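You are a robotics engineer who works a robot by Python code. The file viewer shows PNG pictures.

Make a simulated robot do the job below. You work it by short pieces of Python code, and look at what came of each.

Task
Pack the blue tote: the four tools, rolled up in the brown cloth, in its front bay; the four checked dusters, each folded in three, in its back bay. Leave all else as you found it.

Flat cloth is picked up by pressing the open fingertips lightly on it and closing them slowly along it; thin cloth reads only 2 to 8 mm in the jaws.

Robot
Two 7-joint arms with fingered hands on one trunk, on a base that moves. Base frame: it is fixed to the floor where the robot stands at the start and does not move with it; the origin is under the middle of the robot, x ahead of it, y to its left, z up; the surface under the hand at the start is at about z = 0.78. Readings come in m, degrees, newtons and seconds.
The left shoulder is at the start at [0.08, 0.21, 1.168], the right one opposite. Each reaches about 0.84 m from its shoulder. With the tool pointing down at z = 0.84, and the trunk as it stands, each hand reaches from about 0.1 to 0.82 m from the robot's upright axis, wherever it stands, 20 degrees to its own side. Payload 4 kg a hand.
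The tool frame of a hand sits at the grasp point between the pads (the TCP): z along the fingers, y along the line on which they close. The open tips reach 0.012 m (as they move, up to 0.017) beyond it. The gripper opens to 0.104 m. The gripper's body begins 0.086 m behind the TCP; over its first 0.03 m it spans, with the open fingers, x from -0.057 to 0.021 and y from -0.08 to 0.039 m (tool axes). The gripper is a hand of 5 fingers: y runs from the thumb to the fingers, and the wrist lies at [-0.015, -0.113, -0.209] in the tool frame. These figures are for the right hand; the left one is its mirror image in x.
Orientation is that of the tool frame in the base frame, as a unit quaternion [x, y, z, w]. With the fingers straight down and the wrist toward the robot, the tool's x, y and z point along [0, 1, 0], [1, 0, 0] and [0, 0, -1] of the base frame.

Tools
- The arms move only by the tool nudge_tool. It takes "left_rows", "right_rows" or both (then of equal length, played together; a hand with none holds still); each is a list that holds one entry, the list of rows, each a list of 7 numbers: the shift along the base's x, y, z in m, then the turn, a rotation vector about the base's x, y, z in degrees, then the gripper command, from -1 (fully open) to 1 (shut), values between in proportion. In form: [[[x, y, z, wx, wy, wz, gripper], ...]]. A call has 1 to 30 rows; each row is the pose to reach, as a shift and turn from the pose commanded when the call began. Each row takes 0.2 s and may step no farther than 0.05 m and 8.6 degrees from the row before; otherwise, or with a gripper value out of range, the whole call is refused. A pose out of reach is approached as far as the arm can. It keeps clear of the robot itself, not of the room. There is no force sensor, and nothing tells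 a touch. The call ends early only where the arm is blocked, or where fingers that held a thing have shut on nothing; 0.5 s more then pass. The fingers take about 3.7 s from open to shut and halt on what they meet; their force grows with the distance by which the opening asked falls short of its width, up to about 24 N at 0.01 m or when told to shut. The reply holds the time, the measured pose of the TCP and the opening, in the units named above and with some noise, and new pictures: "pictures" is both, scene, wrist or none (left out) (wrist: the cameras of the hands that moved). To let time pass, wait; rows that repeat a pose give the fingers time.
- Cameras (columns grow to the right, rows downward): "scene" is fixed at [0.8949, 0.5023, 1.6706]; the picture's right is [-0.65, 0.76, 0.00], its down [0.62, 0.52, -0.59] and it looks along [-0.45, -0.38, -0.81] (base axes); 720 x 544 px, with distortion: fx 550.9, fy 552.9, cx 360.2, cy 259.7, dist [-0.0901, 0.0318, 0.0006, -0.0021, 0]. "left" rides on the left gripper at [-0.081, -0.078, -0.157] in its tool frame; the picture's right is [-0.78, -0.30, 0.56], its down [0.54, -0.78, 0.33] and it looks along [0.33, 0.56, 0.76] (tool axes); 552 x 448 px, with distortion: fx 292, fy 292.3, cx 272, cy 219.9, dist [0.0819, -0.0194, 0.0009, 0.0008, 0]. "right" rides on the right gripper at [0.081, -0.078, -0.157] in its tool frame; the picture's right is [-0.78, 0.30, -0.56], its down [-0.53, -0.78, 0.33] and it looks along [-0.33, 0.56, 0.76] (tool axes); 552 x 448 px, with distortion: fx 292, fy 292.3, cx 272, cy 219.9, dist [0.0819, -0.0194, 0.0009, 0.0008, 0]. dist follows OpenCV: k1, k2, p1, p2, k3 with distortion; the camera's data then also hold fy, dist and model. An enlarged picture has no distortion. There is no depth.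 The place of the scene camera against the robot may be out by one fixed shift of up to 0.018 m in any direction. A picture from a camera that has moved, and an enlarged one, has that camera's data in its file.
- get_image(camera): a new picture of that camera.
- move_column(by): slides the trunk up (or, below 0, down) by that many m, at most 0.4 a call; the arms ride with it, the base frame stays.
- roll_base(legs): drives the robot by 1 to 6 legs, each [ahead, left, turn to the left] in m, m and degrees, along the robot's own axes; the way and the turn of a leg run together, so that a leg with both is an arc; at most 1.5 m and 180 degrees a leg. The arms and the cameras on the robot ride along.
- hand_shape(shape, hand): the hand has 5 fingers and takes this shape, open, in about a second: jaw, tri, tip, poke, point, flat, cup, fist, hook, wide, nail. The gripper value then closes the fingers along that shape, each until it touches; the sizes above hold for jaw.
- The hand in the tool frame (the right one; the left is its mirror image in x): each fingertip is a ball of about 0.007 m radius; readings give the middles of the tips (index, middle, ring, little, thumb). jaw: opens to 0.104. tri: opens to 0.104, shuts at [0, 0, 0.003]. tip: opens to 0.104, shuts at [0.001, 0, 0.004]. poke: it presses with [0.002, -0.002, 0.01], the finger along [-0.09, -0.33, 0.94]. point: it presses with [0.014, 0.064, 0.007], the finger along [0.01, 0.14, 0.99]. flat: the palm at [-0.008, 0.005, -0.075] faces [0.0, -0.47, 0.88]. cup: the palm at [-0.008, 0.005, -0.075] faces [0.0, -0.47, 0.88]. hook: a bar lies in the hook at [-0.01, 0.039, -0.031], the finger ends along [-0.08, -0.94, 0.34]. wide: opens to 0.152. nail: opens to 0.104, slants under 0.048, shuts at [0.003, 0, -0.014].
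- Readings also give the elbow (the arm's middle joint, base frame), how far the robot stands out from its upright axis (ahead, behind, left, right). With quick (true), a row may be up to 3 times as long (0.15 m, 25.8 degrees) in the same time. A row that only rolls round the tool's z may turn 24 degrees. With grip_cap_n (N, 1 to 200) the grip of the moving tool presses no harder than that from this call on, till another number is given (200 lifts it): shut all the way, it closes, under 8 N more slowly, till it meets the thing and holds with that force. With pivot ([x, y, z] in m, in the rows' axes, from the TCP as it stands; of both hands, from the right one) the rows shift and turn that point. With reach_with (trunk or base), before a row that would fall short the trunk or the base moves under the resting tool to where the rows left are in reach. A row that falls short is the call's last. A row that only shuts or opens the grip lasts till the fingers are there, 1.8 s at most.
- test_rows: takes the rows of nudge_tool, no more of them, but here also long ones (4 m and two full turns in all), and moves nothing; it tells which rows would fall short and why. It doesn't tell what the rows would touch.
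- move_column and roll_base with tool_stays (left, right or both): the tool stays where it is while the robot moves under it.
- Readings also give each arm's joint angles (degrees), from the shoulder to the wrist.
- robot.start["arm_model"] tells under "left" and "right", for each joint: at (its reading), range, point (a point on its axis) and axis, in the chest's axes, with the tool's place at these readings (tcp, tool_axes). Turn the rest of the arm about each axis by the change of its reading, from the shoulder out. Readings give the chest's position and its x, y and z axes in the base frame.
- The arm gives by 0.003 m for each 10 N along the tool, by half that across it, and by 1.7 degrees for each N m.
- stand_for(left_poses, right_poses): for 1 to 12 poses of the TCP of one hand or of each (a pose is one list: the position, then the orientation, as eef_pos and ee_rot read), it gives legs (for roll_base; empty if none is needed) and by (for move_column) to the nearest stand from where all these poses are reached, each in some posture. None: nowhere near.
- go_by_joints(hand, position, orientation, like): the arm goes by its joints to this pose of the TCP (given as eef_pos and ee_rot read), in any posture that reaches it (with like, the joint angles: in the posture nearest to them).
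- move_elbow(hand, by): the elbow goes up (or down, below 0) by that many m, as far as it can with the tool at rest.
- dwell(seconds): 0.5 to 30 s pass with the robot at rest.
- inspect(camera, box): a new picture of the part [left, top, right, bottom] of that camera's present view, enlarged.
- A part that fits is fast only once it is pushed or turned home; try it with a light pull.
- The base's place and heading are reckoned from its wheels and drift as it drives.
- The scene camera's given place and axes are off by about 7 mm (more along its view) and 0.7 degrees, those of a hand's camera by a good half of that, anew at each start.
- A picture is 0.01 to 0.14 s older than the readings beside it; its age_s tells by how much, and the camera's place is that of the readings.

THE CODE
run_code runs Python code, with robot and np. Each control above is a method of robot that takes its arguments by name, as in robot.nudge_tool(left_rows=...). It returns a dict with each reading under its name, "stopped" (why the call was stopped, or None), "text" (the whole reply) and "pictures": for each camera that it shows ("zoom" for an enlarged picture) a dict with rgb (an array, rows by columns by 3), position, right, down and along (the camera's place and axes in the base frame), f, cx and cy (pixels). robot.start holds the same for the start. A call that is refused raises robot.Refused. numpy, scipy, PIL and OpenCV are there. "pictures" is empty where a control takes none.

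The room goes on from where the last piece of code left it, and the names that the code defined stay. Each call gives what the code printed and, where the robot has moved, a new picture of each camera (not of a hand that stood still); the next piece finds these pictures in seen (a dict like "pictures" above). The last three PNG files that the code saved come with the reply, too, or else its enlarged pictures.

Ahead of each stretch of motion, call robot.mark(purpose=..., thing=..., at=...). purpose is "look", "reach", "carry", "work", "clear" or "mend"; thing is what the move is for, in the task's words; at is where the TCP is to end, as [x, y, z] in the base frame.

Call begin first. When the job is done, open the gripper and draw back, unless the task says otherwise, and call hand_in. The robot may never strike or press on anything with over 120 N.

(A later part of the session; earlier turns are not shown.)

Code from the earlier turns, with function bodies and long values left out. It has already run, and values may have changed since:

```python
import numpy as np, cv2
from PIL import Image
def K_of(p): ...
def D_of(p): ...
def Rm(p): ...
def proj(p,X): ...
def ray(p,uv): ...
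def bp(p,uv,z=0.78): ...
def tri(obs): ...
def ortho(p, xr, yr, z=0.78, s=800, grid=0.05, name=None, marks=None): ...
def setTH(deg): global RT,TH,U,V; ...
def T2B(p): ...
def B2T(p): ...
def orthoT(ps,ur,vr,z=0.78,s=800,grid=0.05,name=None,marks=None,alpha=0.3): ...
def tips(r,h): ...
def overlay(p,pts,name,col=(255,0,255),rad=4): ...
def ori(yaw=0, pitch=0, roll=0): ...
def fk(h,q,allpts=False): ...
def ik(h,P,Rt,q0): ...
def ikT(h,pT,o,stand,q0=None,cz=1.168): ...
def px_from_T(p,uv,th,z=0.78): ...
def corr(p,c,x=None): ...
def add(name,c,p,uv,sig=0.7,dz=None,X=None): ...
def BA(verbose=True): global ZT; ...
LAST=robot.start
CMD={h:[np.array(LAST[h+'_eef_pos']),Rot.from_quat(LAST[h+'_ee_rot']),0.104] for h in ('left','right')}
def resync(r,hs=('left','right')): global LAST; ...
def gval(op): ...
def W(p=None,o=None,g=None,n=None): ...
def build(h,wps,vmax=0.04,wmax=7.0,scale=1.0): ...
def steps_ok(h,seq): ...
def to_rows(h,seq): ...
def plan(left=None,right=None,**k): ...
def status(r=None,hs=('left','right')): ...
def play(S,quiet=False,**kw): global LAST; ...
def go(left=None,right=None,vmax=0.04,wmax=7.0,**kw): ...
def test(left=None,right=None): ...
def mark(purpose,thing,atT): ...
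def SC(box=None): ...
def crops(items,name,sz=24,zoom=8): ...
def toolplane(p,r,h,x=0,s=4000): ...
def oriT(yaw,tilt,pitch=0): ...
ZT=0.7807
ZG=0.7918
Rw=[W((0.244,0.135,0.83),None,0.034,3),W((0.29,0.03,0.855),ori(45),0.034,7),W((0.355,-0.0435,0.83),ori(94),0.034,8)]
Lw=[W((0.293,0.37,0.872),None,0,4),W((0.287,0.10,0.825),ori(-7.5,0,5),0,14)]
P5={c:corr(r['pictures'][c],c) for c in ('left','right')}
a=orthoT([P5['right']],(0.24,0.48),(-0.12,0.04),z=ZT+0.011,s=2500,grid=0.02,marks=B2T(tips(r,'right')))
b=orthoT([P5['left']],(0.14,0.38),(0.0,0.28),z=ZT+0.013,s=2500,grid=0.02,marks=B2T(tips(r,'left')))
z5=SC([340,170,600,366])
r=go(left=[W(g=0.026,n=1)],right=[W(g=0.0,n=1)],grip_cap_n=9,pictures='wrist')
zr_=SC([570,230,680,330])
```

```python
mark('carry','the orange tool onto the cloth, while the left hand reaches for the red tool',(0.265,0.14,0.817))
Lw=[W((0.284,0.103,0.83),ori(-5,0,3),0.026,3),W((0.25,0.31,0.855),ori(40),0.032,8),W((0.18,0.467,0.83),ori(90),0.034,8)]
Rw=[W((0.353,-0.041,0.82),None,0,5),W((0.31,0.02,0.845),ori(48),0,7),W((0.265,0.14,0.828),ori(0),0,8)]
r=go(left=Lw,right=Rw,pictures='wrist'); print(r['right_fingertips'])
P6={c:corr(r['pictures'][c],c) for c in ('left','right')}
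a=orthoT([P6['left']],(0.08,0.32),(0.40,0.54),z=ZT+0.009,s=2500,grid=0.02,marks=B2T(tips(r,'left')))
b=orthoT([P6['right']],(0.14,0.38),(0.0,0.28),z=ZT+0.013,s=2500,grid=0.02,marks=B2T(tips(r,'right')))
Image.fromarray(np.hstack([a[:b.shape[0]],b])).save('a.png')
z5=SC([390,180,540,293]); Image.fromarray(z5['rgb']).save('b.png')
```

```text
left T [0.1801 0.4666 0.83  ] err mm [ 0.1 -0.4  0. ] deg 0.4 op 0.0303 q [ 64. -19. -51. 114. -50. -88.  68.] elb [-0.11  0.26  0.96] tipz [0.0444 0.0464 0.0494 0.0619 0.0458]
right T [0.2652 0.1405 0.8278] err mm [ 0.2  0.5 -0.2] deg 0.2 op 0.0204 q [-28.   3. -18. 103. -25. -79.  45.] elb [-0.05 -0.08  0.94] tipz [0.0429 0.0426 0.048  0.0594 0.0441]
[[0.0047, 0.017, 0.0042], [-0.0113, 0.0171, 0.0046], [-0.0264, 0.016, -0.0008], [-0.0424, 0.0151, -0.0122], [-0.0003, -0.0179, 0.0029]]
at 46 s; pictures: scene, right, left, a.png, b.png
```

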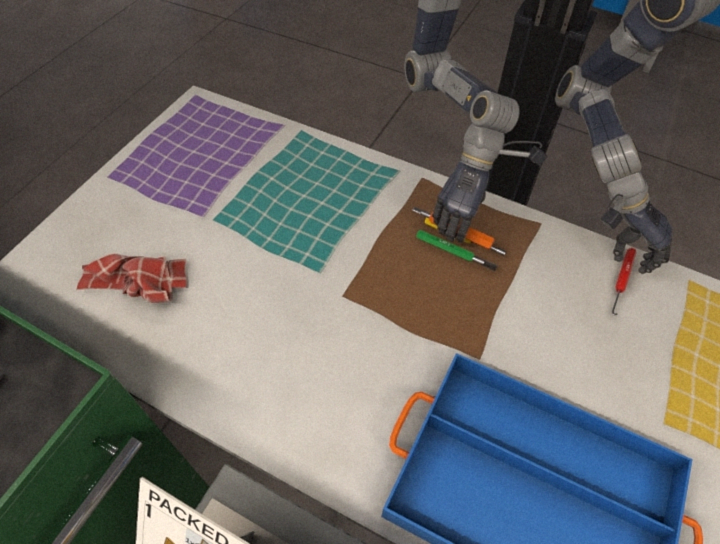

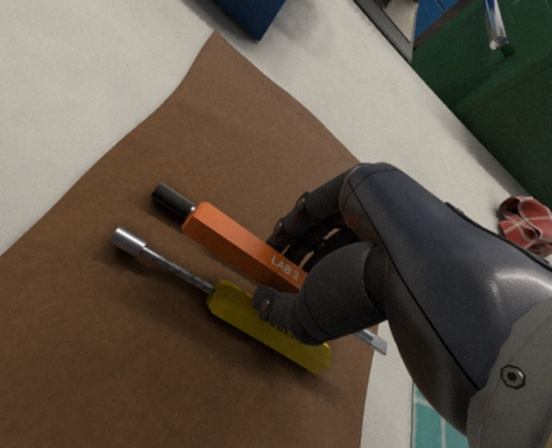

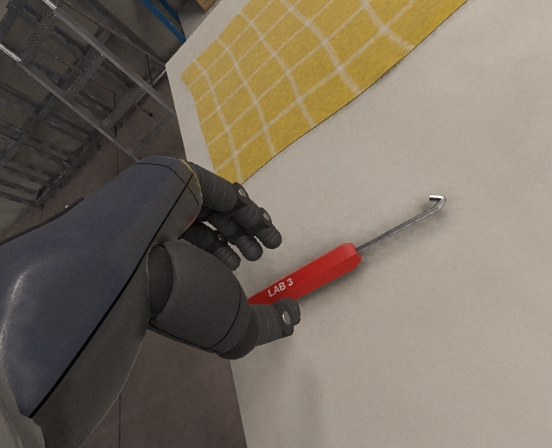

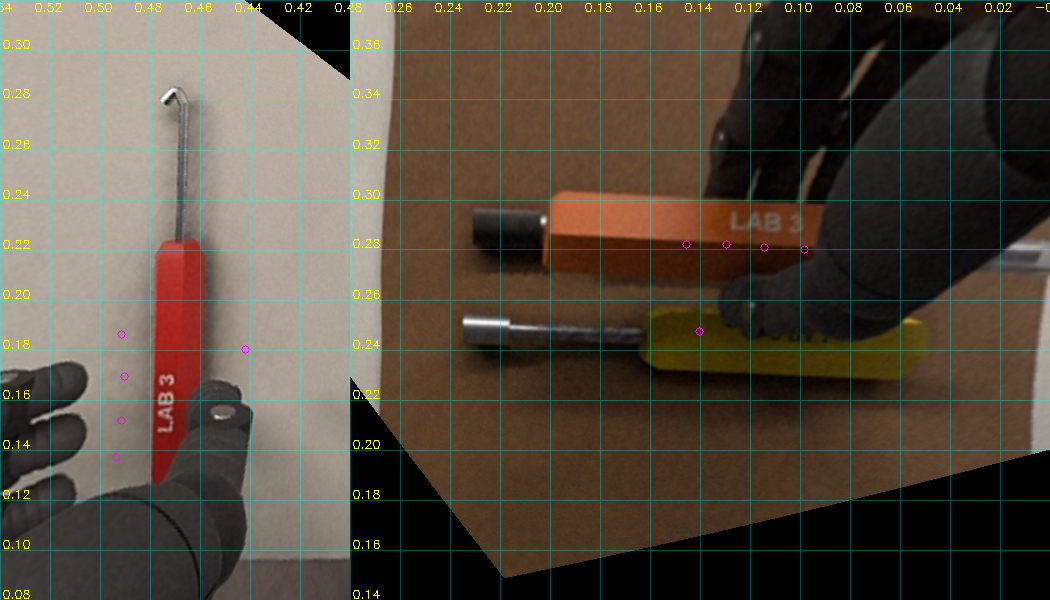

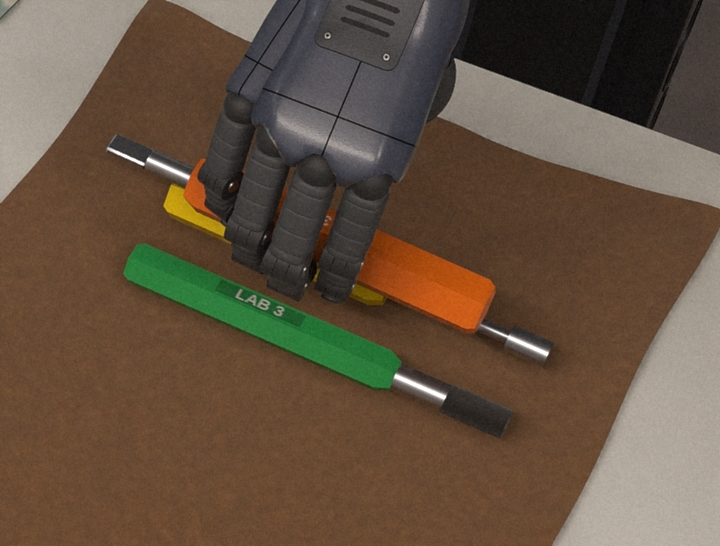

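```python
r=go(left=[W((0.178,0.468,ZG),ori(89.5,1),0.031,5)],right=[W((0.267,0.14,0.8145),ori(0,-6),0,5)])
r=go(left=[W(g=0.0,n=1)],right=[W(g=0.030,n=1)],grip_cap_n=9,pictures='wrist'); print(r['left_fingertips'])
z5=SC([390,180,540,293]); Image.fromarray(z5['rgb']).save('b.png')
```

```text
left T [0.1788 0.4672 0.7929] err mm [ 0.8 -0.8  1.1] deg 0.2 op 0.0289 q [ 63. -22. -46. 109. -51. -80.  72.] elb [-0.12  0.24  0.97] tipz [0.0082 0.0091 0.0125 0.0242 0.0087]
right T [0.2668 0.1393 0.814 ] err mm [-0.2 -0.7 -0.5] deg 0.1 op 0.0204 q [-26.   6. -16.  99. -19. -81.  42.] elb [-0.03 -0.07  0.94] tipz [0.0274 0.0269 0.0324 0.0438 0.0323]
left T [0.1785 0.4674 0.7927] err mm [ 0.5 -0.6  0.9] deg 0.2 op 0.0152 q [ 63. -22. -46. 109. -51. -80.  72.] elb [-0.12  0.24  0.97] tipz [0.008  0.009  0.0118 0.0245 0.0096]
right T [0.2668 0.1396 0.8143] err mm [-0.2 -0.4 -0.2] deg 0.2 op 0.0289 q [-26.   6. -17.  99. -19. -81.  42.] elb [-0.03 -0.07  0.94] tipz [0.028  0.0277 0.0314 0.0434 0.0335]
[[-0.0059, 0.0127, 0.0042], [0.0111, 0.0142, 0.0033], [0.0282, 0.0111, 0.0004], [0.0419, 0.0106, -0.0122], [-0.0012, -0.0168, 0.0021]]
at 49 s; pictures: scene, right, left, b.png
```

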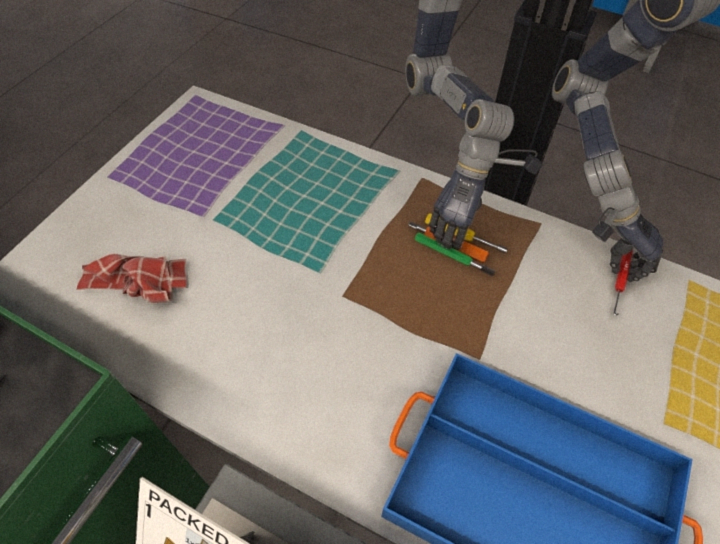

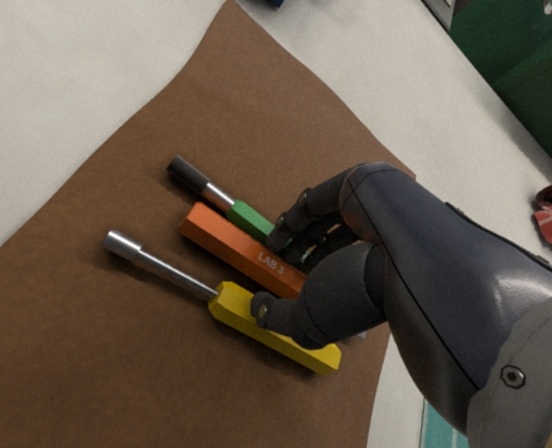

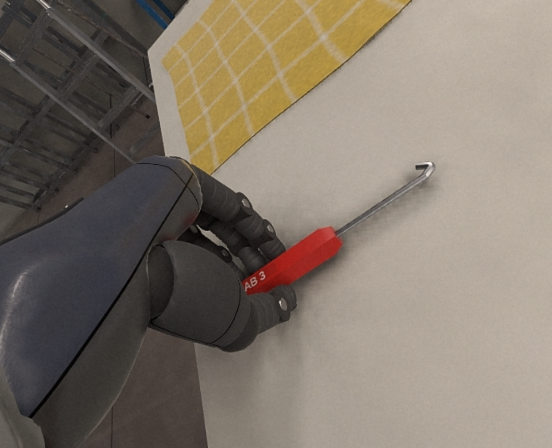

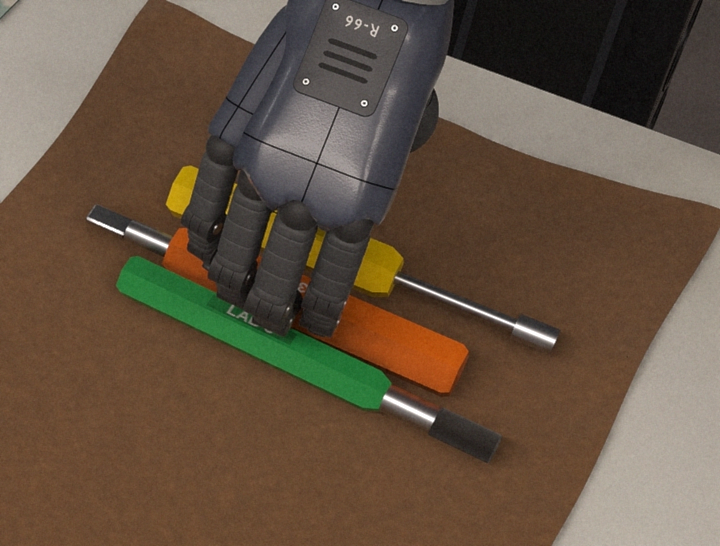

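```python
mark('carry','the red tool, onto the other three',(0.257,0.135,0.815))
Rw=[W((0.264,0.135,0.84),ori(0,-3),0.032,3),W((0.165,-0.065,0.85),ori(8),0.04,9)]
Lw=[W((0.178,0.468,0.815),None,0,4),W((0.23,0.34,0.845),ori(45),0,7),W((0.257,0.135,0.835),ori(0),0,9)]
r=go(left=Lw,right=Rw,pictures='wrist'); print(r['left_fingertips'])
P7={c:corr(r['pictures'][c],c) for c in ('left','right')}
b=orthoT([P7['left']],(0.14,0.38),(0.0,0.28),z=ZT+0.013,s=2500,grid=0.02,marks=B2T(tips(r,'left')),name='a.png')
z5=SC([390,180,540,293]); Image.fromarray(z5['rgb']).save('b.png')
```

```text
STOP None
time_s: 52.2
left_eef_pos: [0.1278, 0.4171, 0.8423]
left_ee_rot: [0.174, 0.985, 0.002, 0.0]
left_opening: 0.0152
left_shape: jaw
left_fingertips: [[-0.0059, 0.0127, 0.0042], [0.0111, 0.0142, 0.0033], [0.0279, 0.0115, 0.0011], [0.0419, 0.0106, -0.0122], [0.0001, -0.0168, 0.0035]]
left_joint angles: [53.3, -25.7, -53.1, 118.3, -48.8, -76.7, 49.9]
left_elbow: [-0.196, 0.206, 0.974]
left hand out of reach, approached as far as the arm can: row 12 (row 12: the arm would meet the robot's body; short by 0.021 m and 6.0 degrees)
right_eef_pos: [0.1824, 0.0062, 0.8494]
right_ee_rot: [0.576, 0.817, -0.0
left T [0.2184 0.3777 0.8423] err mm [-38.6 242.7   7.3] deg 57.0 op 0.0152 q [ 53. -26. -53. 118. -49. -77.  50.] elb [-0.14  0.24  0.97] tipz [0.0574 0.0584 0.0606 0.0739 0.058 ]
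right T [ 0.1791 -0.035   0.8494] err mm [14.1 30.  -0.6] deg 1.4 op 0.0381 q [-17. -33.   8. 131.   1. -61.   5.] elb [-0.22 -0.12  1.  ] tipz [0.0648 0.0651 0.0682 0.0801 0.0667]
Traceback (most recent call last):
  File "code34", line 5, in <module>
    r=go(left=Lw,right=Rw,pictures='wrist'); print(r['left_fingertips'])
  File "code8", line 60, in go
    def go(left=None,right=None,vmax=0.04,wmax=7.0,**kw): return play(plan(left,right,vmax=vmax,wmax=wmax),**kw)
                                                                 ~~~~^^^^^^^^^^^^^^^^^^^^^^^^^^^^^^^^^^^^^^^^^^^
  File "code8", line 57, in play
    print('STOP',r['stopped']); print(r['text'][:600]); status(r,S.keys()); resync(r,list(S.keys())); raise RuntimeError('stopped')
                                                                                                      ^^^^^^^^^^^^^^^^^^^^^^^^^^^^^
RuntimeError: stopped
at 52 s; pictures: scene, right, left
```

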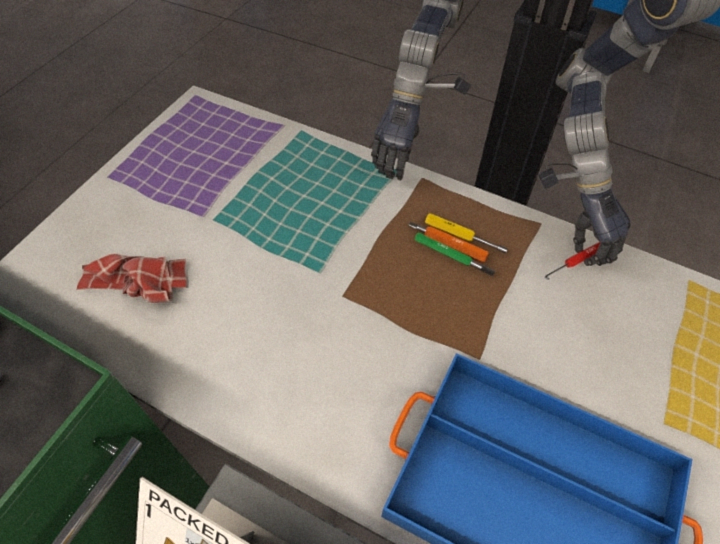

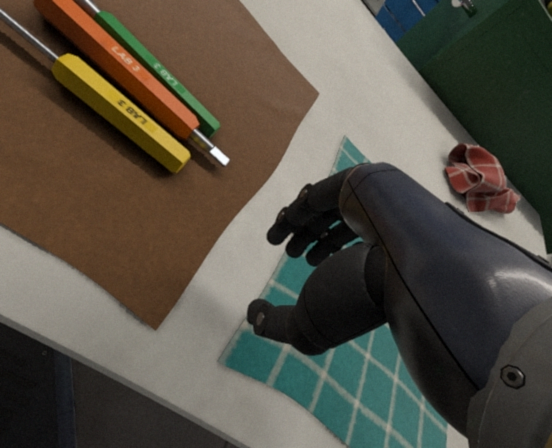

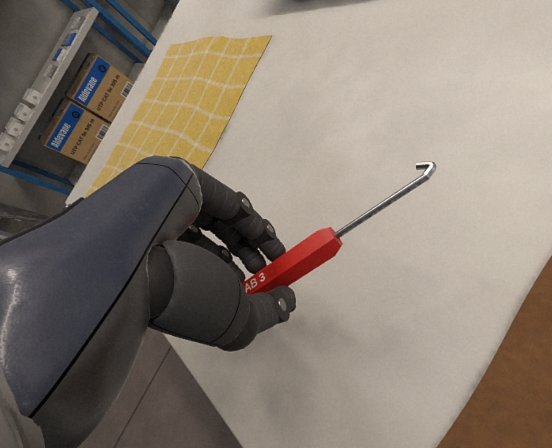

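```python
def standT(r=None):
    r=r or LAST; c=B2T(r['chest position']); return (c[0],c[1]),c[2]
def jpath(h,q1,n=11):
    st,cz=standT(); q0=np.array(LAST[h+'_joint angles'])
    for t in np.linspace(0,1,n):
        p,Q,pts=fk(h,q0+(q1-q0)*t,True); o=np.array([st[0],st[1],cz]); print('%.1f'%t,(p+o).round(3),'z axis',Q[:,2].round(2),'elbow',(pts[3]+o).round(2))
st,cz=standT()
q1,e=ikT('left',(0.26,0.20,0.86),ori(5),st,q0=[-10,10,-10,100,-10,-80,20],cz=cz); print(q1.round(0),e); jpath('left',q1)
def tplan(S):
    n=len(next(iter(S.values()))); idx=list(range(n)) if n<=30 else sorted(set(np.linspace(0,n-1,30).round().astype(int)))
    r=robot.test_rows(**{h+'_rows':[to_rows(h,[s[i] for i in idx])] for h,s in S.items()})
    t=[l for l in r['text'].split('\n') if 'fingertips' not in l]; ok='every row is in reach' in r['text']
    if not ok: print('\n'.join(t))
    return ok
def go(left=None,right=None,vmax=0.04,wmax=7.0,check=True,**kw):
    S=plan(left,right,vmax=vmax,wmax=wmax)
    if check and not tplan(S): raise RuntimeError('plan not in reach')
    return play(S,**kw)
print(tplan(plan(left=[W((0.26,0.36,0.85),ori(10),0,7),W((0.257,0.135,0.835),ori(0),0,8)])))
```

```text
[-18.  -2. -18. 114. -24. -82.  38.] 0.00183518839621191
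0.0 [0.218 0.375 0.843] z axis [ 0.01  0.   -1.  ] elbow [-0.15  0.24  0.97]
0.1 [0.22  0.366 0.839] z axis [-0.01  0.01 -1.  ] elbow [-0.15  0.26  0.97]
0.2 [0.224 0.356 0.837] z axis [-0.02  0.03 -1.  ] elbow [-0.15  0.28  0.96]
0.3 [0.229 0.344 0.835] z axis [-0.02  0.04 -1.  ] elbow [-0.15  0.3   0.96]
0.4 [0.235 0.331 0.835] z axis [-0.03  0.04 -1.  ] elbow [-0.14  0.32  0.96]
0.5 [0.241 0.316 0.837] z axis [-0.02  0.05 -1.  ] elbow [-0.14  0.33  0.95]
0.6 [0.248 0.298 0.839] z axis [-0.02  0.05 -1.  ] elbow [-0.13  0.34  0.95]
0.7 [0.254 0.278 0.843] z axis [-0.01  0.04 -1.  ] elbow [-0.11  0.35  0.95]
0.8 [0.258 0.254 0.848] z axis [-0.01  0.03 -1.  ] elbow [-0.1   0.36  0.94]
0.9 [0.26  0.228 0.853] z axis [-0.    0.02 -1.  ] elbow [-0.09  0.36  0.94]
1.0 [0.26 0.2  0.86] z axis [-0. -0. -1.] elbow [-0.08  0.36  0.94]
left hand would fall short: row 2, 3, 4, 5, 6, 7, 8, 9, 10, 11, 12, 13, 14, 15, 16, 17 (row 2: the arm would meet the robot's body; short by 0.008 m and 8.0 degrees; another posture of the arm reaches the last pose; with reach_with the robot looks for a place from which the rows are in reach)
False
at 52 s; pictures: scene
```

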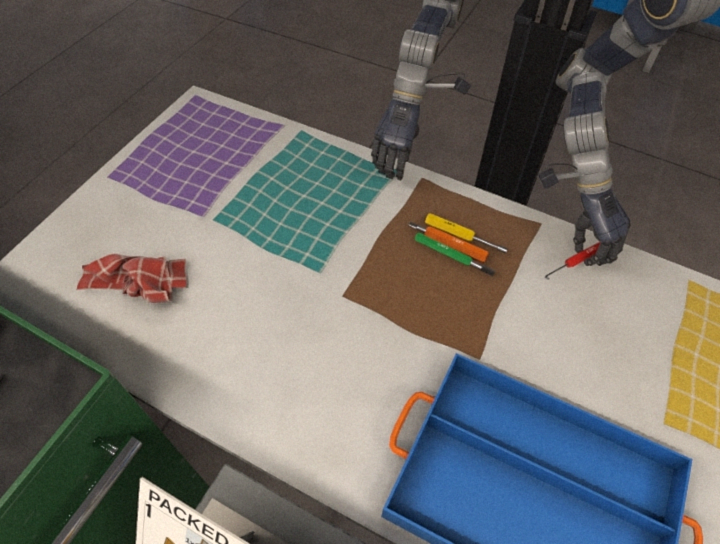

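```python
def gbj(h,pT,o,like=None):
    r=robot.go_by_joints(hand=h,position=[float(x) for x in T2B(pT)],orientation=[float(x) for x in o.as_quat()],**({} if like is None else dict(like=[float(x) for x in like])))
    global LAST
    LAST=r; CMD[h][0]=T2B(pT); CMD[h][1]=o; print(r['stopped']); status(r,[h]); return r
z5=SC([390,180,540,293]); orthoT([z5],(0.14,0.38),(0.0,0.28),z=ZT+0.013,s=2500,grid=0.02,name='b.png')
q1,e=ikT('left',(0.258,0.165,0.85),ori(0),st,q0=q1,cz=cz)
r=gbj('left',(0.258,0.165,0.85),ori(0),q1); print(r['left_fingertips'])
p=corr(robot.get_image(camera='left')['pictures']['left'],'left')
b=orthoT([p],(0.14,0.38),(0.0,0.28),z=ZT+0.013,s=2500,grid=0.02,marks=B2T(tips(r,'left')),name='a.png')
```

```text
None
left T [0.2581 0.1638 0.8499] err mm [ 0.1 -1.2 -0.1] deg 0.2 op 0.0155 q [-13.   0. -29. 110. -24. -81.  39.] elb [-0.06  0.36  0.94] tipz [0.065  0.0659 0.0702 0.0815 0.0663]
[[-0.0059, 0.0127, 0.0042], [0.0111, 0.0142, 0.0033], [0.0284, 0.012, -0.0009], [0.0419, 0.0106, -0.0122], [0.0011, -0.0163, 0.0029]]
at 56 s; pictures: scene, left, b.png, a.png
```

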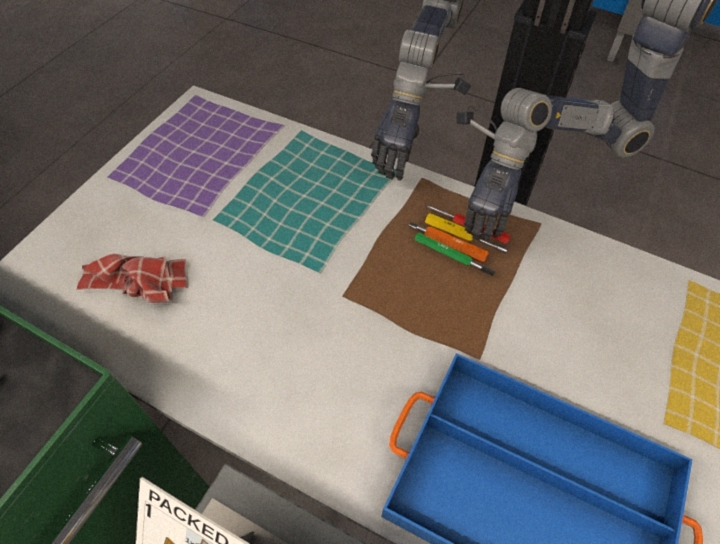

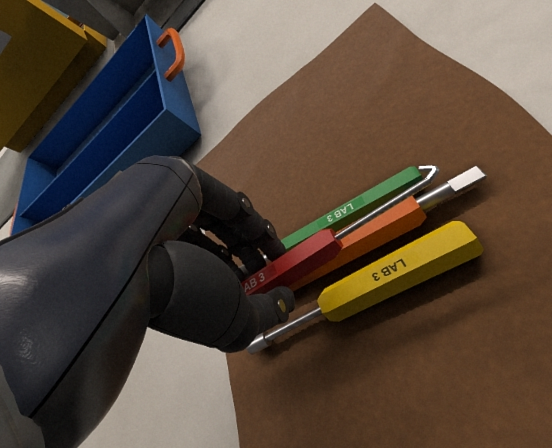

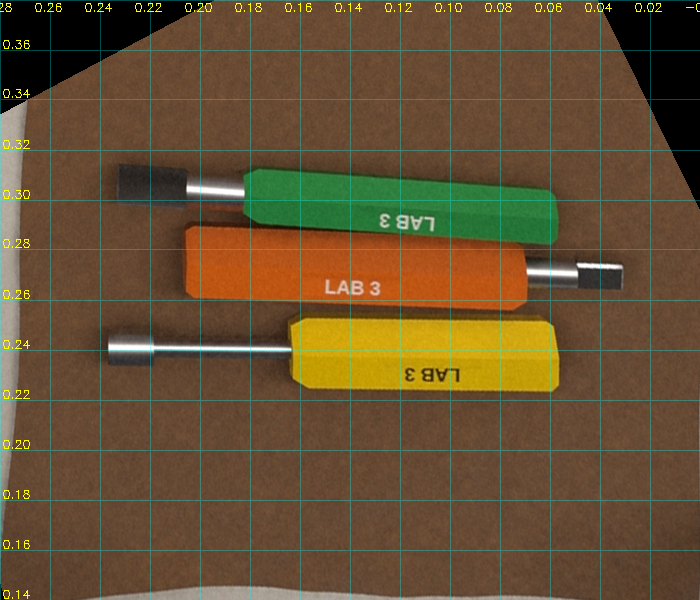

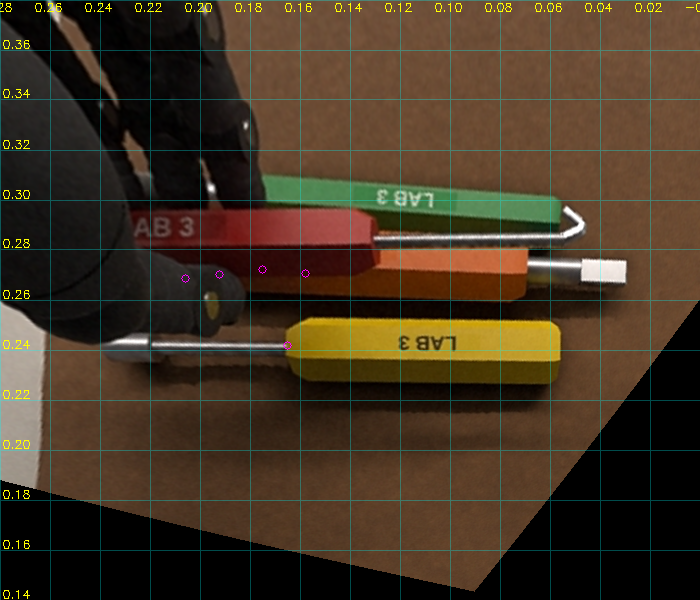

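```python
r=go(left=[W((0.258,0.138,0.8165),ori(0),0,6)],right=[W((0.16,-0.06,0.84),ori(4,1.5),0.032,6)])
r=go(left=[W(g=0.027,n=1)])
mark('reach',"the brown cloth's near edge",(0.152,0.025,0.792))
Lw=[W((0.256,0.14,0.84),None,0.03,3),W((0.152,0.25,0.822),ori(-4,1.5),0.032,8)]
Rw=[W((0.158,-0.055,0.84),None,0.032,4),W((0.152,0.025,0.822),ori(4,1.5),0.032,7)]
r=go(left=Lw,right=Rw,pictures='wrist'); print(r['left_fingertips'],r['right_fingertips'])
def handviews(r,ur,vl,vr,z=None,s=2500,name='a.png'):
    z=ZT+0.002 if z is None else z; ims=[]
    for h,v in (('left',vl),('right',vr)):
        if v is None: continue
        p=corr(robot.get_image(camera=h)['pictures'][h],h)
        ims.append(orthoT([p],ur,v,z=z,s=s,grid=0.02,marks=B2T(tips(r,h))))
    Image.fromarray(np.hstack(ims)).save(name)
handviews(r,(0.08,0.32),(0.12,0.32),(-0.04,0.16))
z5=SC([380,160,560,296]); Image.fromarray(z5['rgb']).save('b.png')
```

```text
left T [0.2585 0.137  0.816 ] err mm [ 0.5 -1.  -0.5] deg 0.2 op 0.0152 q [-15.   2. -31. 102. -26. -77.  46.] elb [-0.05  0.36  0.94] tipz [0.0311 0.032  0.0363 0.0476 0.0325]
right T [ 0.1609 -0.06    0.8396] err mm [ 0.9 -0.  -0.4] deg 0.2 op 0.0326 q [-15. -42.  10. 131.   4. -52.   4.] elb [-0.25 -0.13  1.03] tipz [0.0555 0.0549 0.0592 0.0721 0.0558]
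left T [0.2584 0.1372 0.8162] err mm [ 0.4 -0.8 -0.3] deg 0.2 op 0.0248 q [-15.   2. -31. 102. -26. -77.  46.] elb [-0.05  0.36  0.94] tipz [0.0318 0.0325 0.0354 0.0478 0.0327]
left T [0.1514 0.25   0.8221] err mm [-0.6  0.   0.1] deg 0.1 op 0.03 q [-16. -37. -14. 126. -25. -54.  28.] elb [-0.24  0.41  1.01] tipz [0.0382 0.0381 0.042  0.0541 0.0374]
right T [0.152  0.0253 0.822 ] err mm [-0.   0.3  0. ] deg 0.2 op 0.0326 q [ -7. -39. -18. 126. -24. -52.  22.] elb [-0.25 -0.1   1.02] tipz [0.0379 0.0374 0.0417 0.0546 0.0383]
[[-0.0059, 0.0234, 0.0038], [0.0111, 0.0233, 0.0039], [0.0272, 0.0227, -0.0001], [0.0428, 0.0256, -0.0121], [0.0003, -0.0234, 0.0034]] [[0.0064, 0.0227, 0.0039], [-0.0115, 0.0244, 0.0045], [-0.0279, 0.0235, 0.0002], [-0.0429, 0.0266, -0.0127], [-0.0001, -0.0239, 0.0025]]
at 61 s; pictures: scene, right, left, a.png, b.png
```

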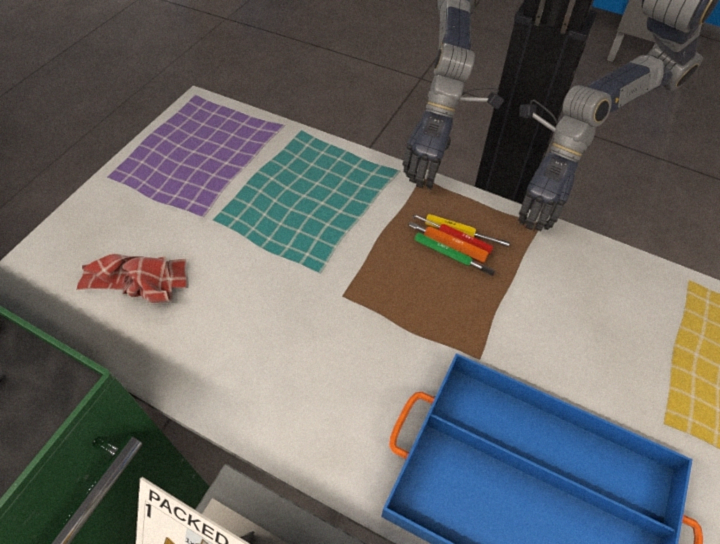

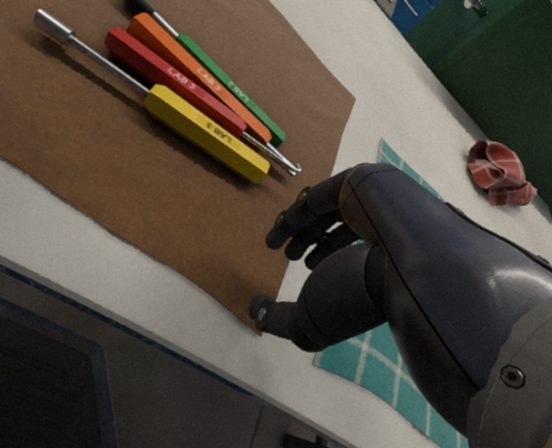

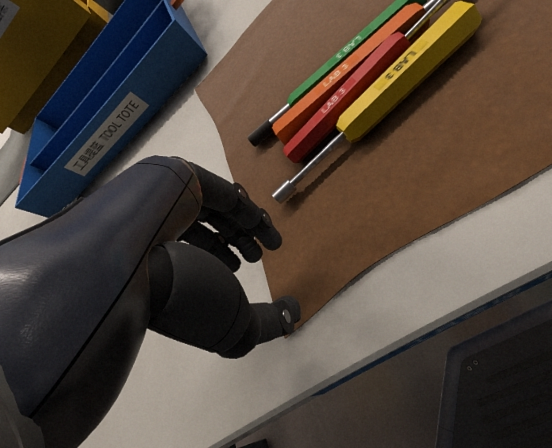

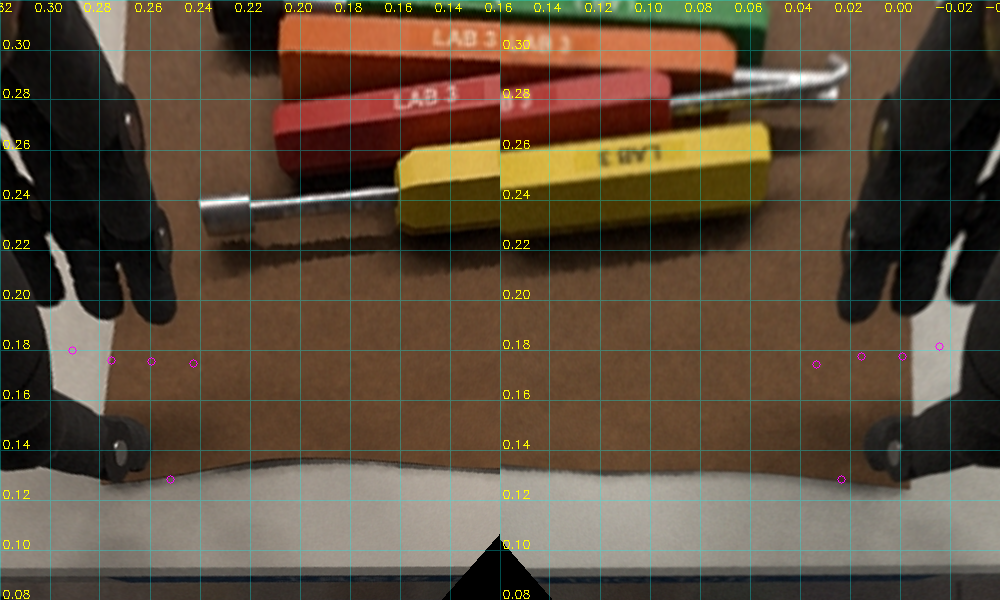

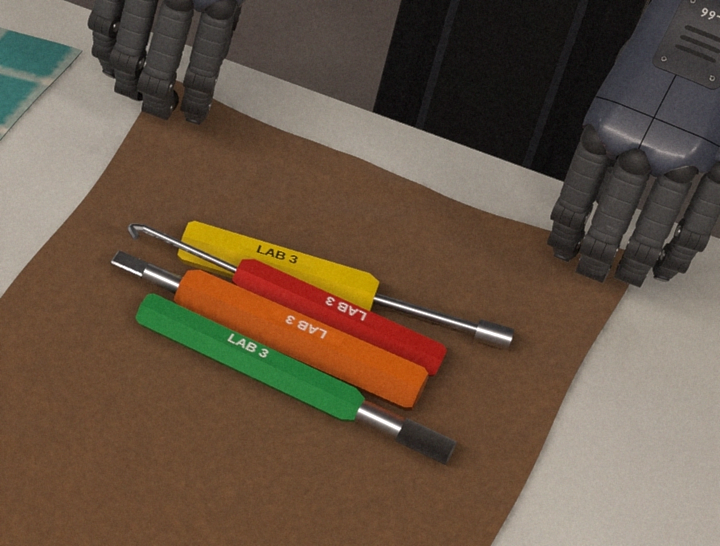

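```python
r=go(left=[W((0.157,0.249,0.7925),None,0.032,4)],right=[W((0.157,0.026,0.7925),None,0.032,4)])
print(r['left_fingertips'],r['right_fingertips'])
```

```text
left T [0.1563 0.2489 0.7937] err mm [-0.7 -0.1  1.2] deg 0.1 op 0.03 q [-15. -36. -13. 120. -25. -50.  29.] elb [-0.23  0.4   1.01] tipz [0.0098 0.0097 0.0136 0.0257 0.0087]
right T [0.1571 0.026  0.7933] err mm [0.1 0.  0.8] deg 0.2 op 0.0329 q [ -6. -38. -16. 120. -24. -48.  22.] elb [-0.24 -0.1   1.01] tipz [0.0092 0.0087 0.013  0.0259 0.0096]
[[-0.0059, 0.0234, 0.0038], [0.0111, 0.0233, 0.0039], [0.0272, 0.0227, -0.0001], [0.0428, 0.0256, -0.0121], [0.0002, -0.023, 0.0037]] [[0.0064, 0.0227, 0.0039], [-0.0115, 0.0244, 0.0045], [-0.0279, 0.0235, 0.0002], [-0.0429, 0.0266, -0.0127], [-0.0001, -0.0239, 0.0025]]
at 62 s; pictures: scene, right, left
```

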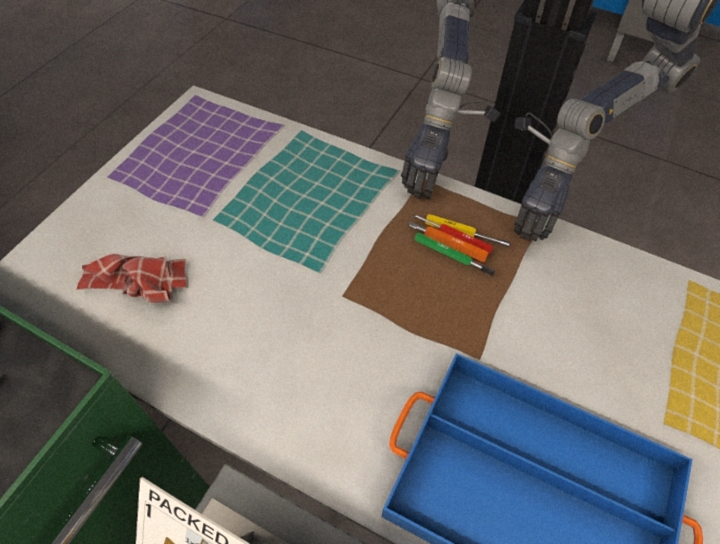

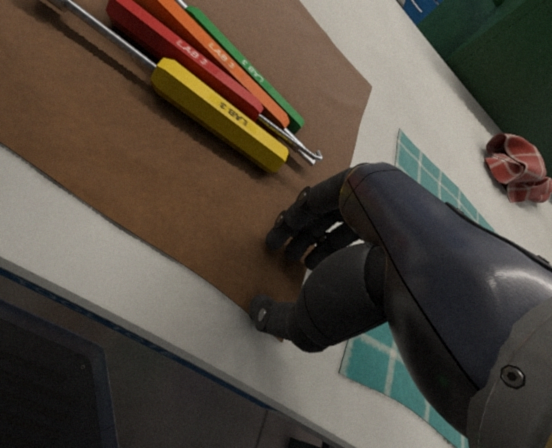

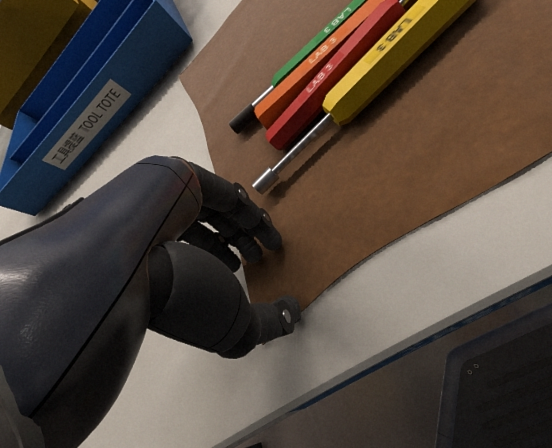

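```python
mark('work','the brown cloth: fold its near edge over the tools',(0.31,0.026,0.82))
r=go(left=[W((0.157,0.249,0.7915),None,0.032,1),W((0.171,0.249,0.7915),None,0.0,7),W(n=2)],right=[W((0.157,0.026,0.7915),None,0.032,1),W((0.171,0.026,0.7915),None,0.0,7),W(n=2)],grip_cap_n=18)
print(r['left_fingertips'],r['right_fingertips'])
zl_=robot.inspect(camera='left',box=[180,180,400,358])['pictures']['zoom']; zr_=robot.inspect(camera='right',box=[150,180,370,358])['pictures']['zoom']
def bright(im,g=0.6): return (255*(im/255.)**g).astype(np.uint8)
Image.fromarray(bright(np.hstack([zl_['rgb'],zr_['rgb']]))).save('a.png')
z5=SC([380,160,560,296]); Image.fromarray(z5['rgb']).save('b.png')
```

```text
left T [0.1709 0.2482 0.7933] err mm [-0.1 -0.8  1.8] deg 0.2 op 0.0 q [-15. -33. -12. 119. -23. -51.  28.] elb [-0.22  0.4   1.  ] tipz [0.0081 0.0087 0.012  0.0248 0.0088]
right T [0.1708 0.0259 0.7931] err mm [-0.2 -0.1  1.6] deg 0.1 op 0.0 q [ -6. -34. -16. 119. -22. -49.  21.] elb [-0.23 -0.1   1.  ] tipz [0.0078 0.0085 0.0111 0.0238 0.0099]
[[-0.006, 0.0042, 0.0046], [0.0123, 0.0009, 0.0039], [0.0274, -0.0004, 0.0005], [0.0434, 0.0023, -0.0122], [0.0004, -0.007, 0.0036]] [[0.0097, 0.004, 0.0047], [-0.0112, 0.0036, 0.004], [-0.0281, 0.0, 0.0013], [-0.0428, 0.0016, -0.0114], [0.0007, -0.0063, 0.0023]]
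at 66 s; pictures: scene, right, left, a.png, b.png
```

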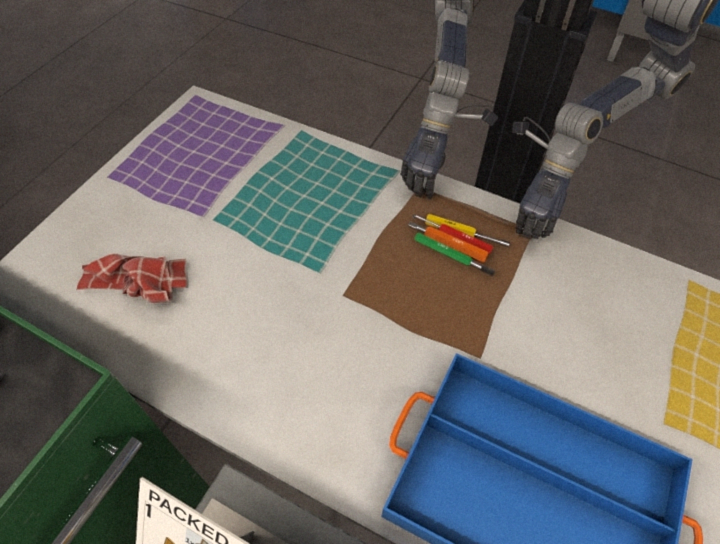

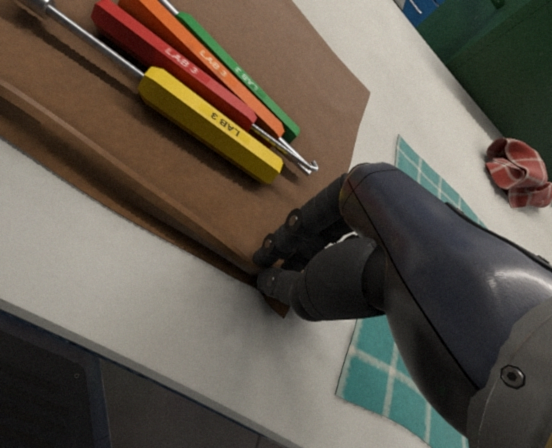

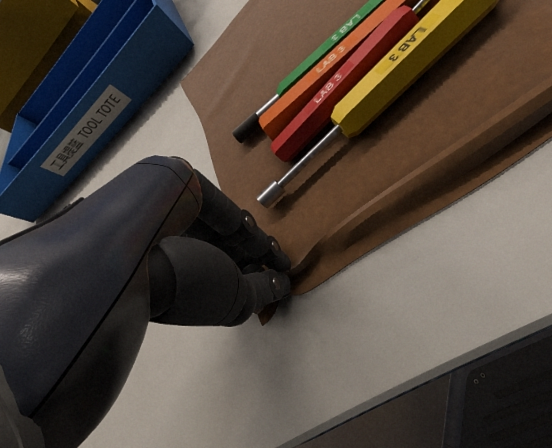

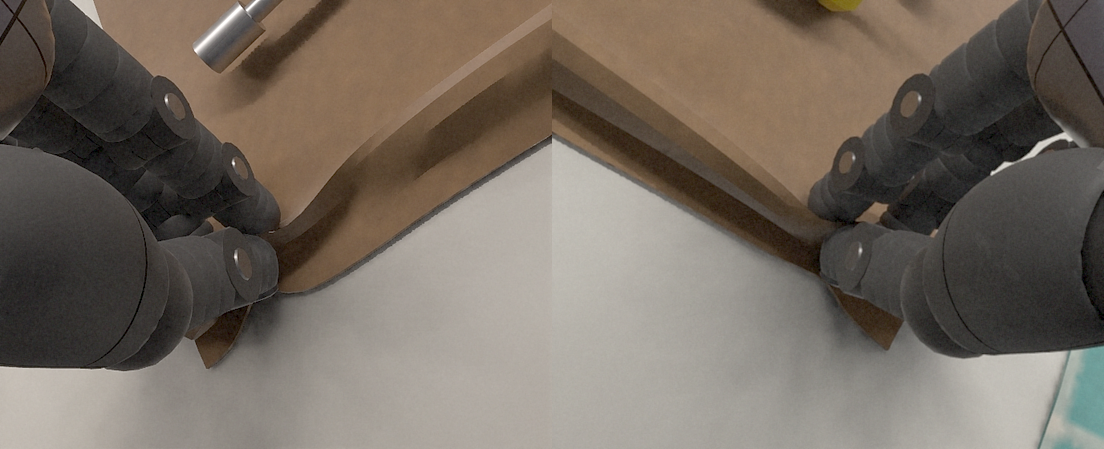

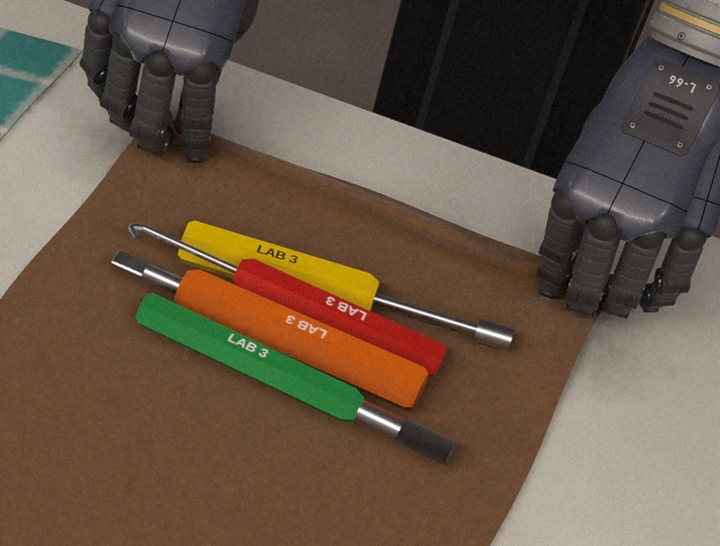

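```python
def both(u,z,vl,vr,pitch=0,g=None,n=None,yaw=4):
    return W((u,vl,z),ori(-yaw,pitch),g,n),W((u,vr,z),ori(yaw,pitch),g,n)
def go2(lst,**kw):
    return go(left=[a for a,b in lst],right=[b for a,b in lst],**kw)
r=go2([both(0.178,0.812,0.249,0.026,0,0,3),both(0.225,0.852,0.249,0.026,-8,0,5)],pictures='wrist')
print(r['left_fingertips'],r['right_fingertips'])
z5=SC([380,160,560,296]); Image.fromarray(z5['rgb']).save('b.png')
```

```text
left T [0.2249 0.2491 0.8528] err mm [-0.1  0.1  0.8] deg 0.1 op 0.0 q [-12.  -9.  -9. 121. -10. -84.  16.] elb [-0.11  0.37  0.94] tipz [0.067  0.0676 0.0717 0.0839 0.0695]
right T [0.2253 0.0265 0.8518] err mm [ 0.3  0.5 -0.2] deg 0.3 op 0.0 q [ -3. -10. -17. 121. -10. -83.  14.] elb [-0.12 -0.08  0.95] tipz [0.0659 0.0666 0.0704 0.0819 0.0697]
[[-0.006, 0.0042, 0.0046], [0.0113, 0.0017, 0.0043], [0.0274, -0.0004, 0.0005], [0.0434, 0.0023, -0.0122], [0.0004, -0.007, 0.0036]] [[0.0097, 0.004, 0.0047], [-0.0112, 0.0036, 0.004], [-0.0283, 0.0001, 0.0005], [-0.0428, 0.0016, -0.0114], [0.0007, -0.0063, 0.0023]]
at 68 s; pictures: scene, right, left, b.png
```

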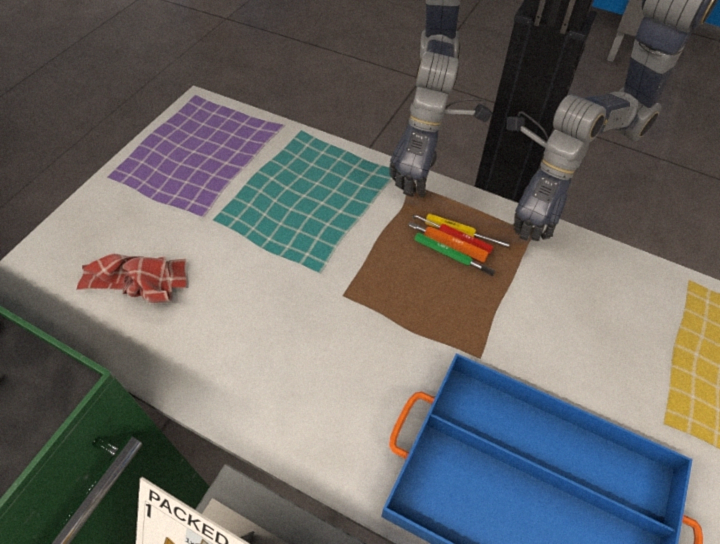

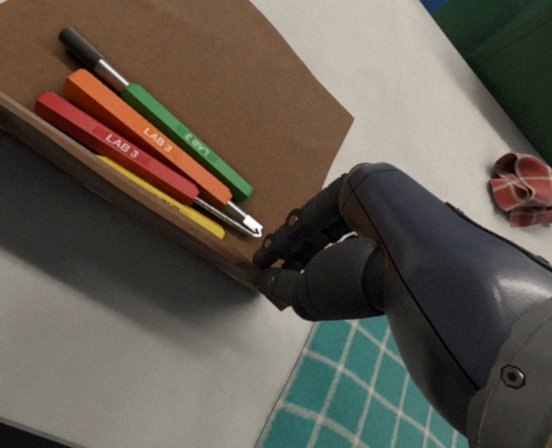

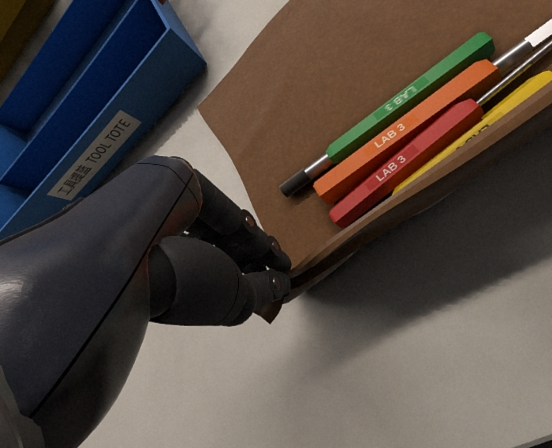

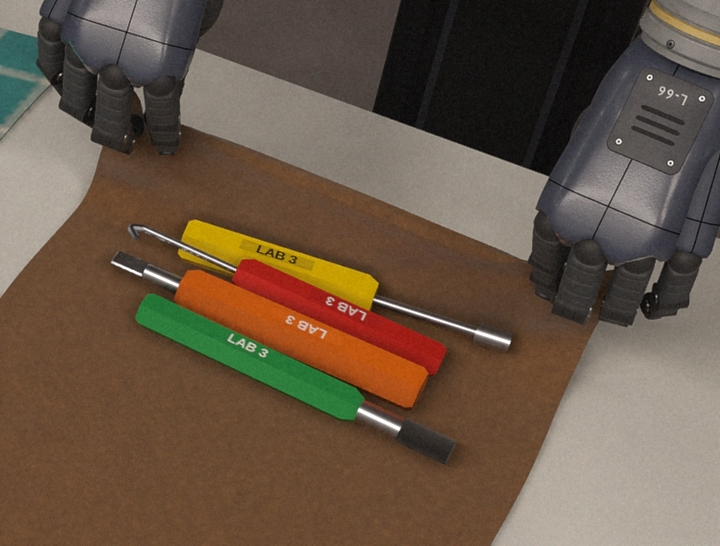

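```python
r=go2([both(0.262,0.876,0.249,0.026,-14,0,4),both(0.305,0.862,0.249,0.026,-24,0,4)],pictures='wrist')
z5=SC([380,160,560,296]); Image.fromarray(z5['rgb']).save('b.png')
```

```text
left T [0.3053 0.2483 0.8621] err mm [ 0.3 -0.7  0.1] deg 0.2 op 0.0 q [ -10.   20.   -6.   96.   -0. -103.   11.] elb [0.03 0.34 0.95] tipz [0.0755 0.0768 0.0811 0.0915 0.0809]
right T [0.3053 0.0264 0.8617] err mm [ 0.3  0.4 -0.3] deg 0.3 op 0.0 q [  -2.   20.  -14.   97.    2. -104.   13.] elb [ 0.04 -0.07  0.95] tipz [0.0751 0.0758 0.0804 0.0906 0.0815]
at 70 s; pictures: scene, right, left, b.png
```

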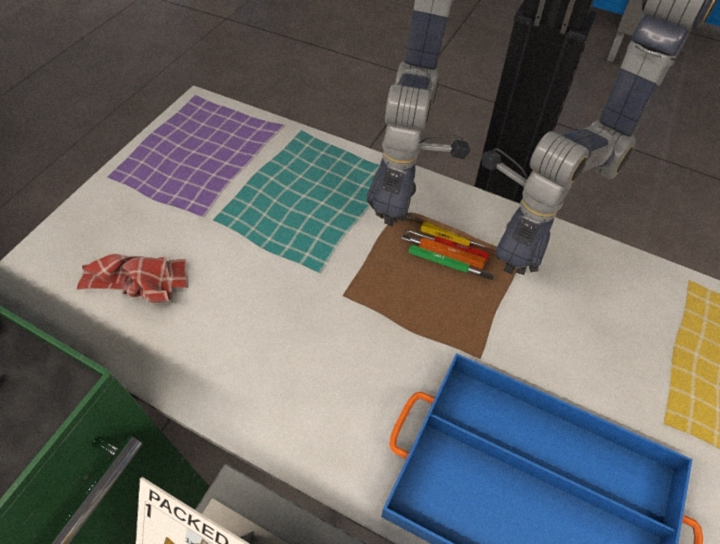

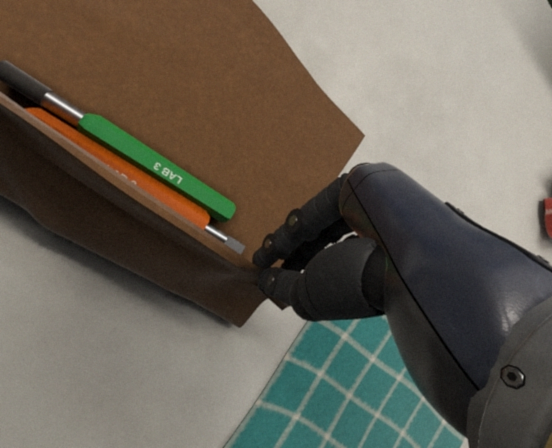

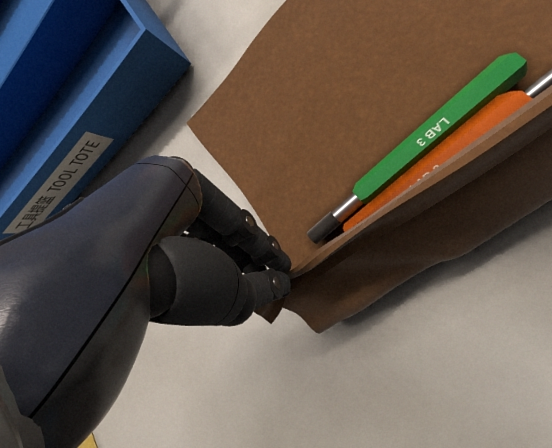

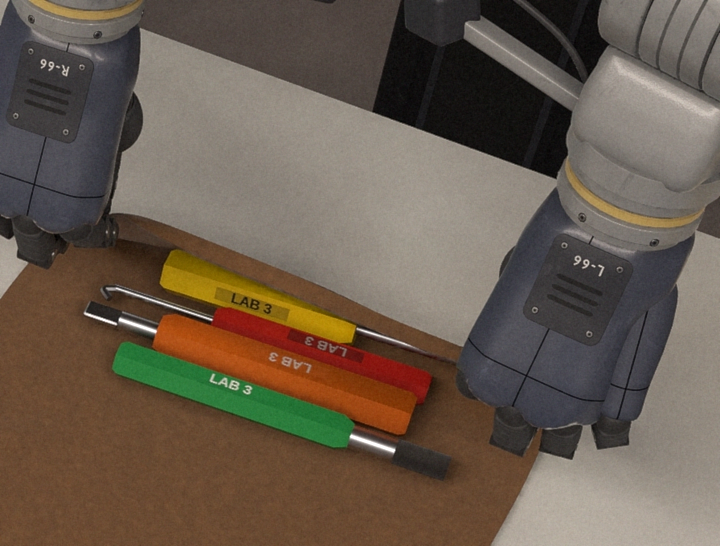

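```python
r=go2([both(0.332,0.842,0.249,0.026,-28,0,2),both(0.348,0.818,0.249,0.026,-32,0,3)])
z5=SC([370,180,550,316]); Image.fromarray(z5['rgb']).save('a.png')
r=go2([both(0.351,0.818,0.249,0.026,-32,0.028,5)],pictures='wrist')
z5=SC([370,180,550,316]); Image.fromarray(z5['rgb']).save('b.png')
```

```text
left T [0.3483 0.2485 0.8174] err mm [ 0.3 -0.5 -0.6] deg 0.1 op 0.0 q [ -9.  30.  -5.  74.   2. -98.   9.] elb [0.08 0.33 0.97] tipz [0.0306 0.0322 0.0365 0.0459 0.0374]
right T [0.3485 0.0258 0.8172] err mm [ 0.5 -0.2 -0.8] deg 0.2 op 0.0 q [ -3.  30. -13.  74.   5. -98.  12.] elb [ 0.09 -0.07  0.97] tipz [0.0304 0.0312 0.0361 0.0454 0.037 ]
left T [0.3512 0.2489 0.8179] err mm [ 0.2 -0.1 -0.1] deg 0.1 op 0.0281 q [ -9.  30.  -5.  73.   2. -98.   9.] elb [0.08 0.33 0.97] tipz [0.0223 0.022  0.0248 0.0348 0.0465]
right T [0.3518 0.0258 0.8169] err mm [ 0.8 -0.2 -1.1] deg 0.2 op 0.0292 q [ -3.  30. -13.  73.   5. -98.  12.] elb [ 0.09 -0.07  0.97] tipz [0.022  0.0225 0.0247 0.0342 0.0458]
at 74 s; pictures: scene, right, left, a.png, b.png
```

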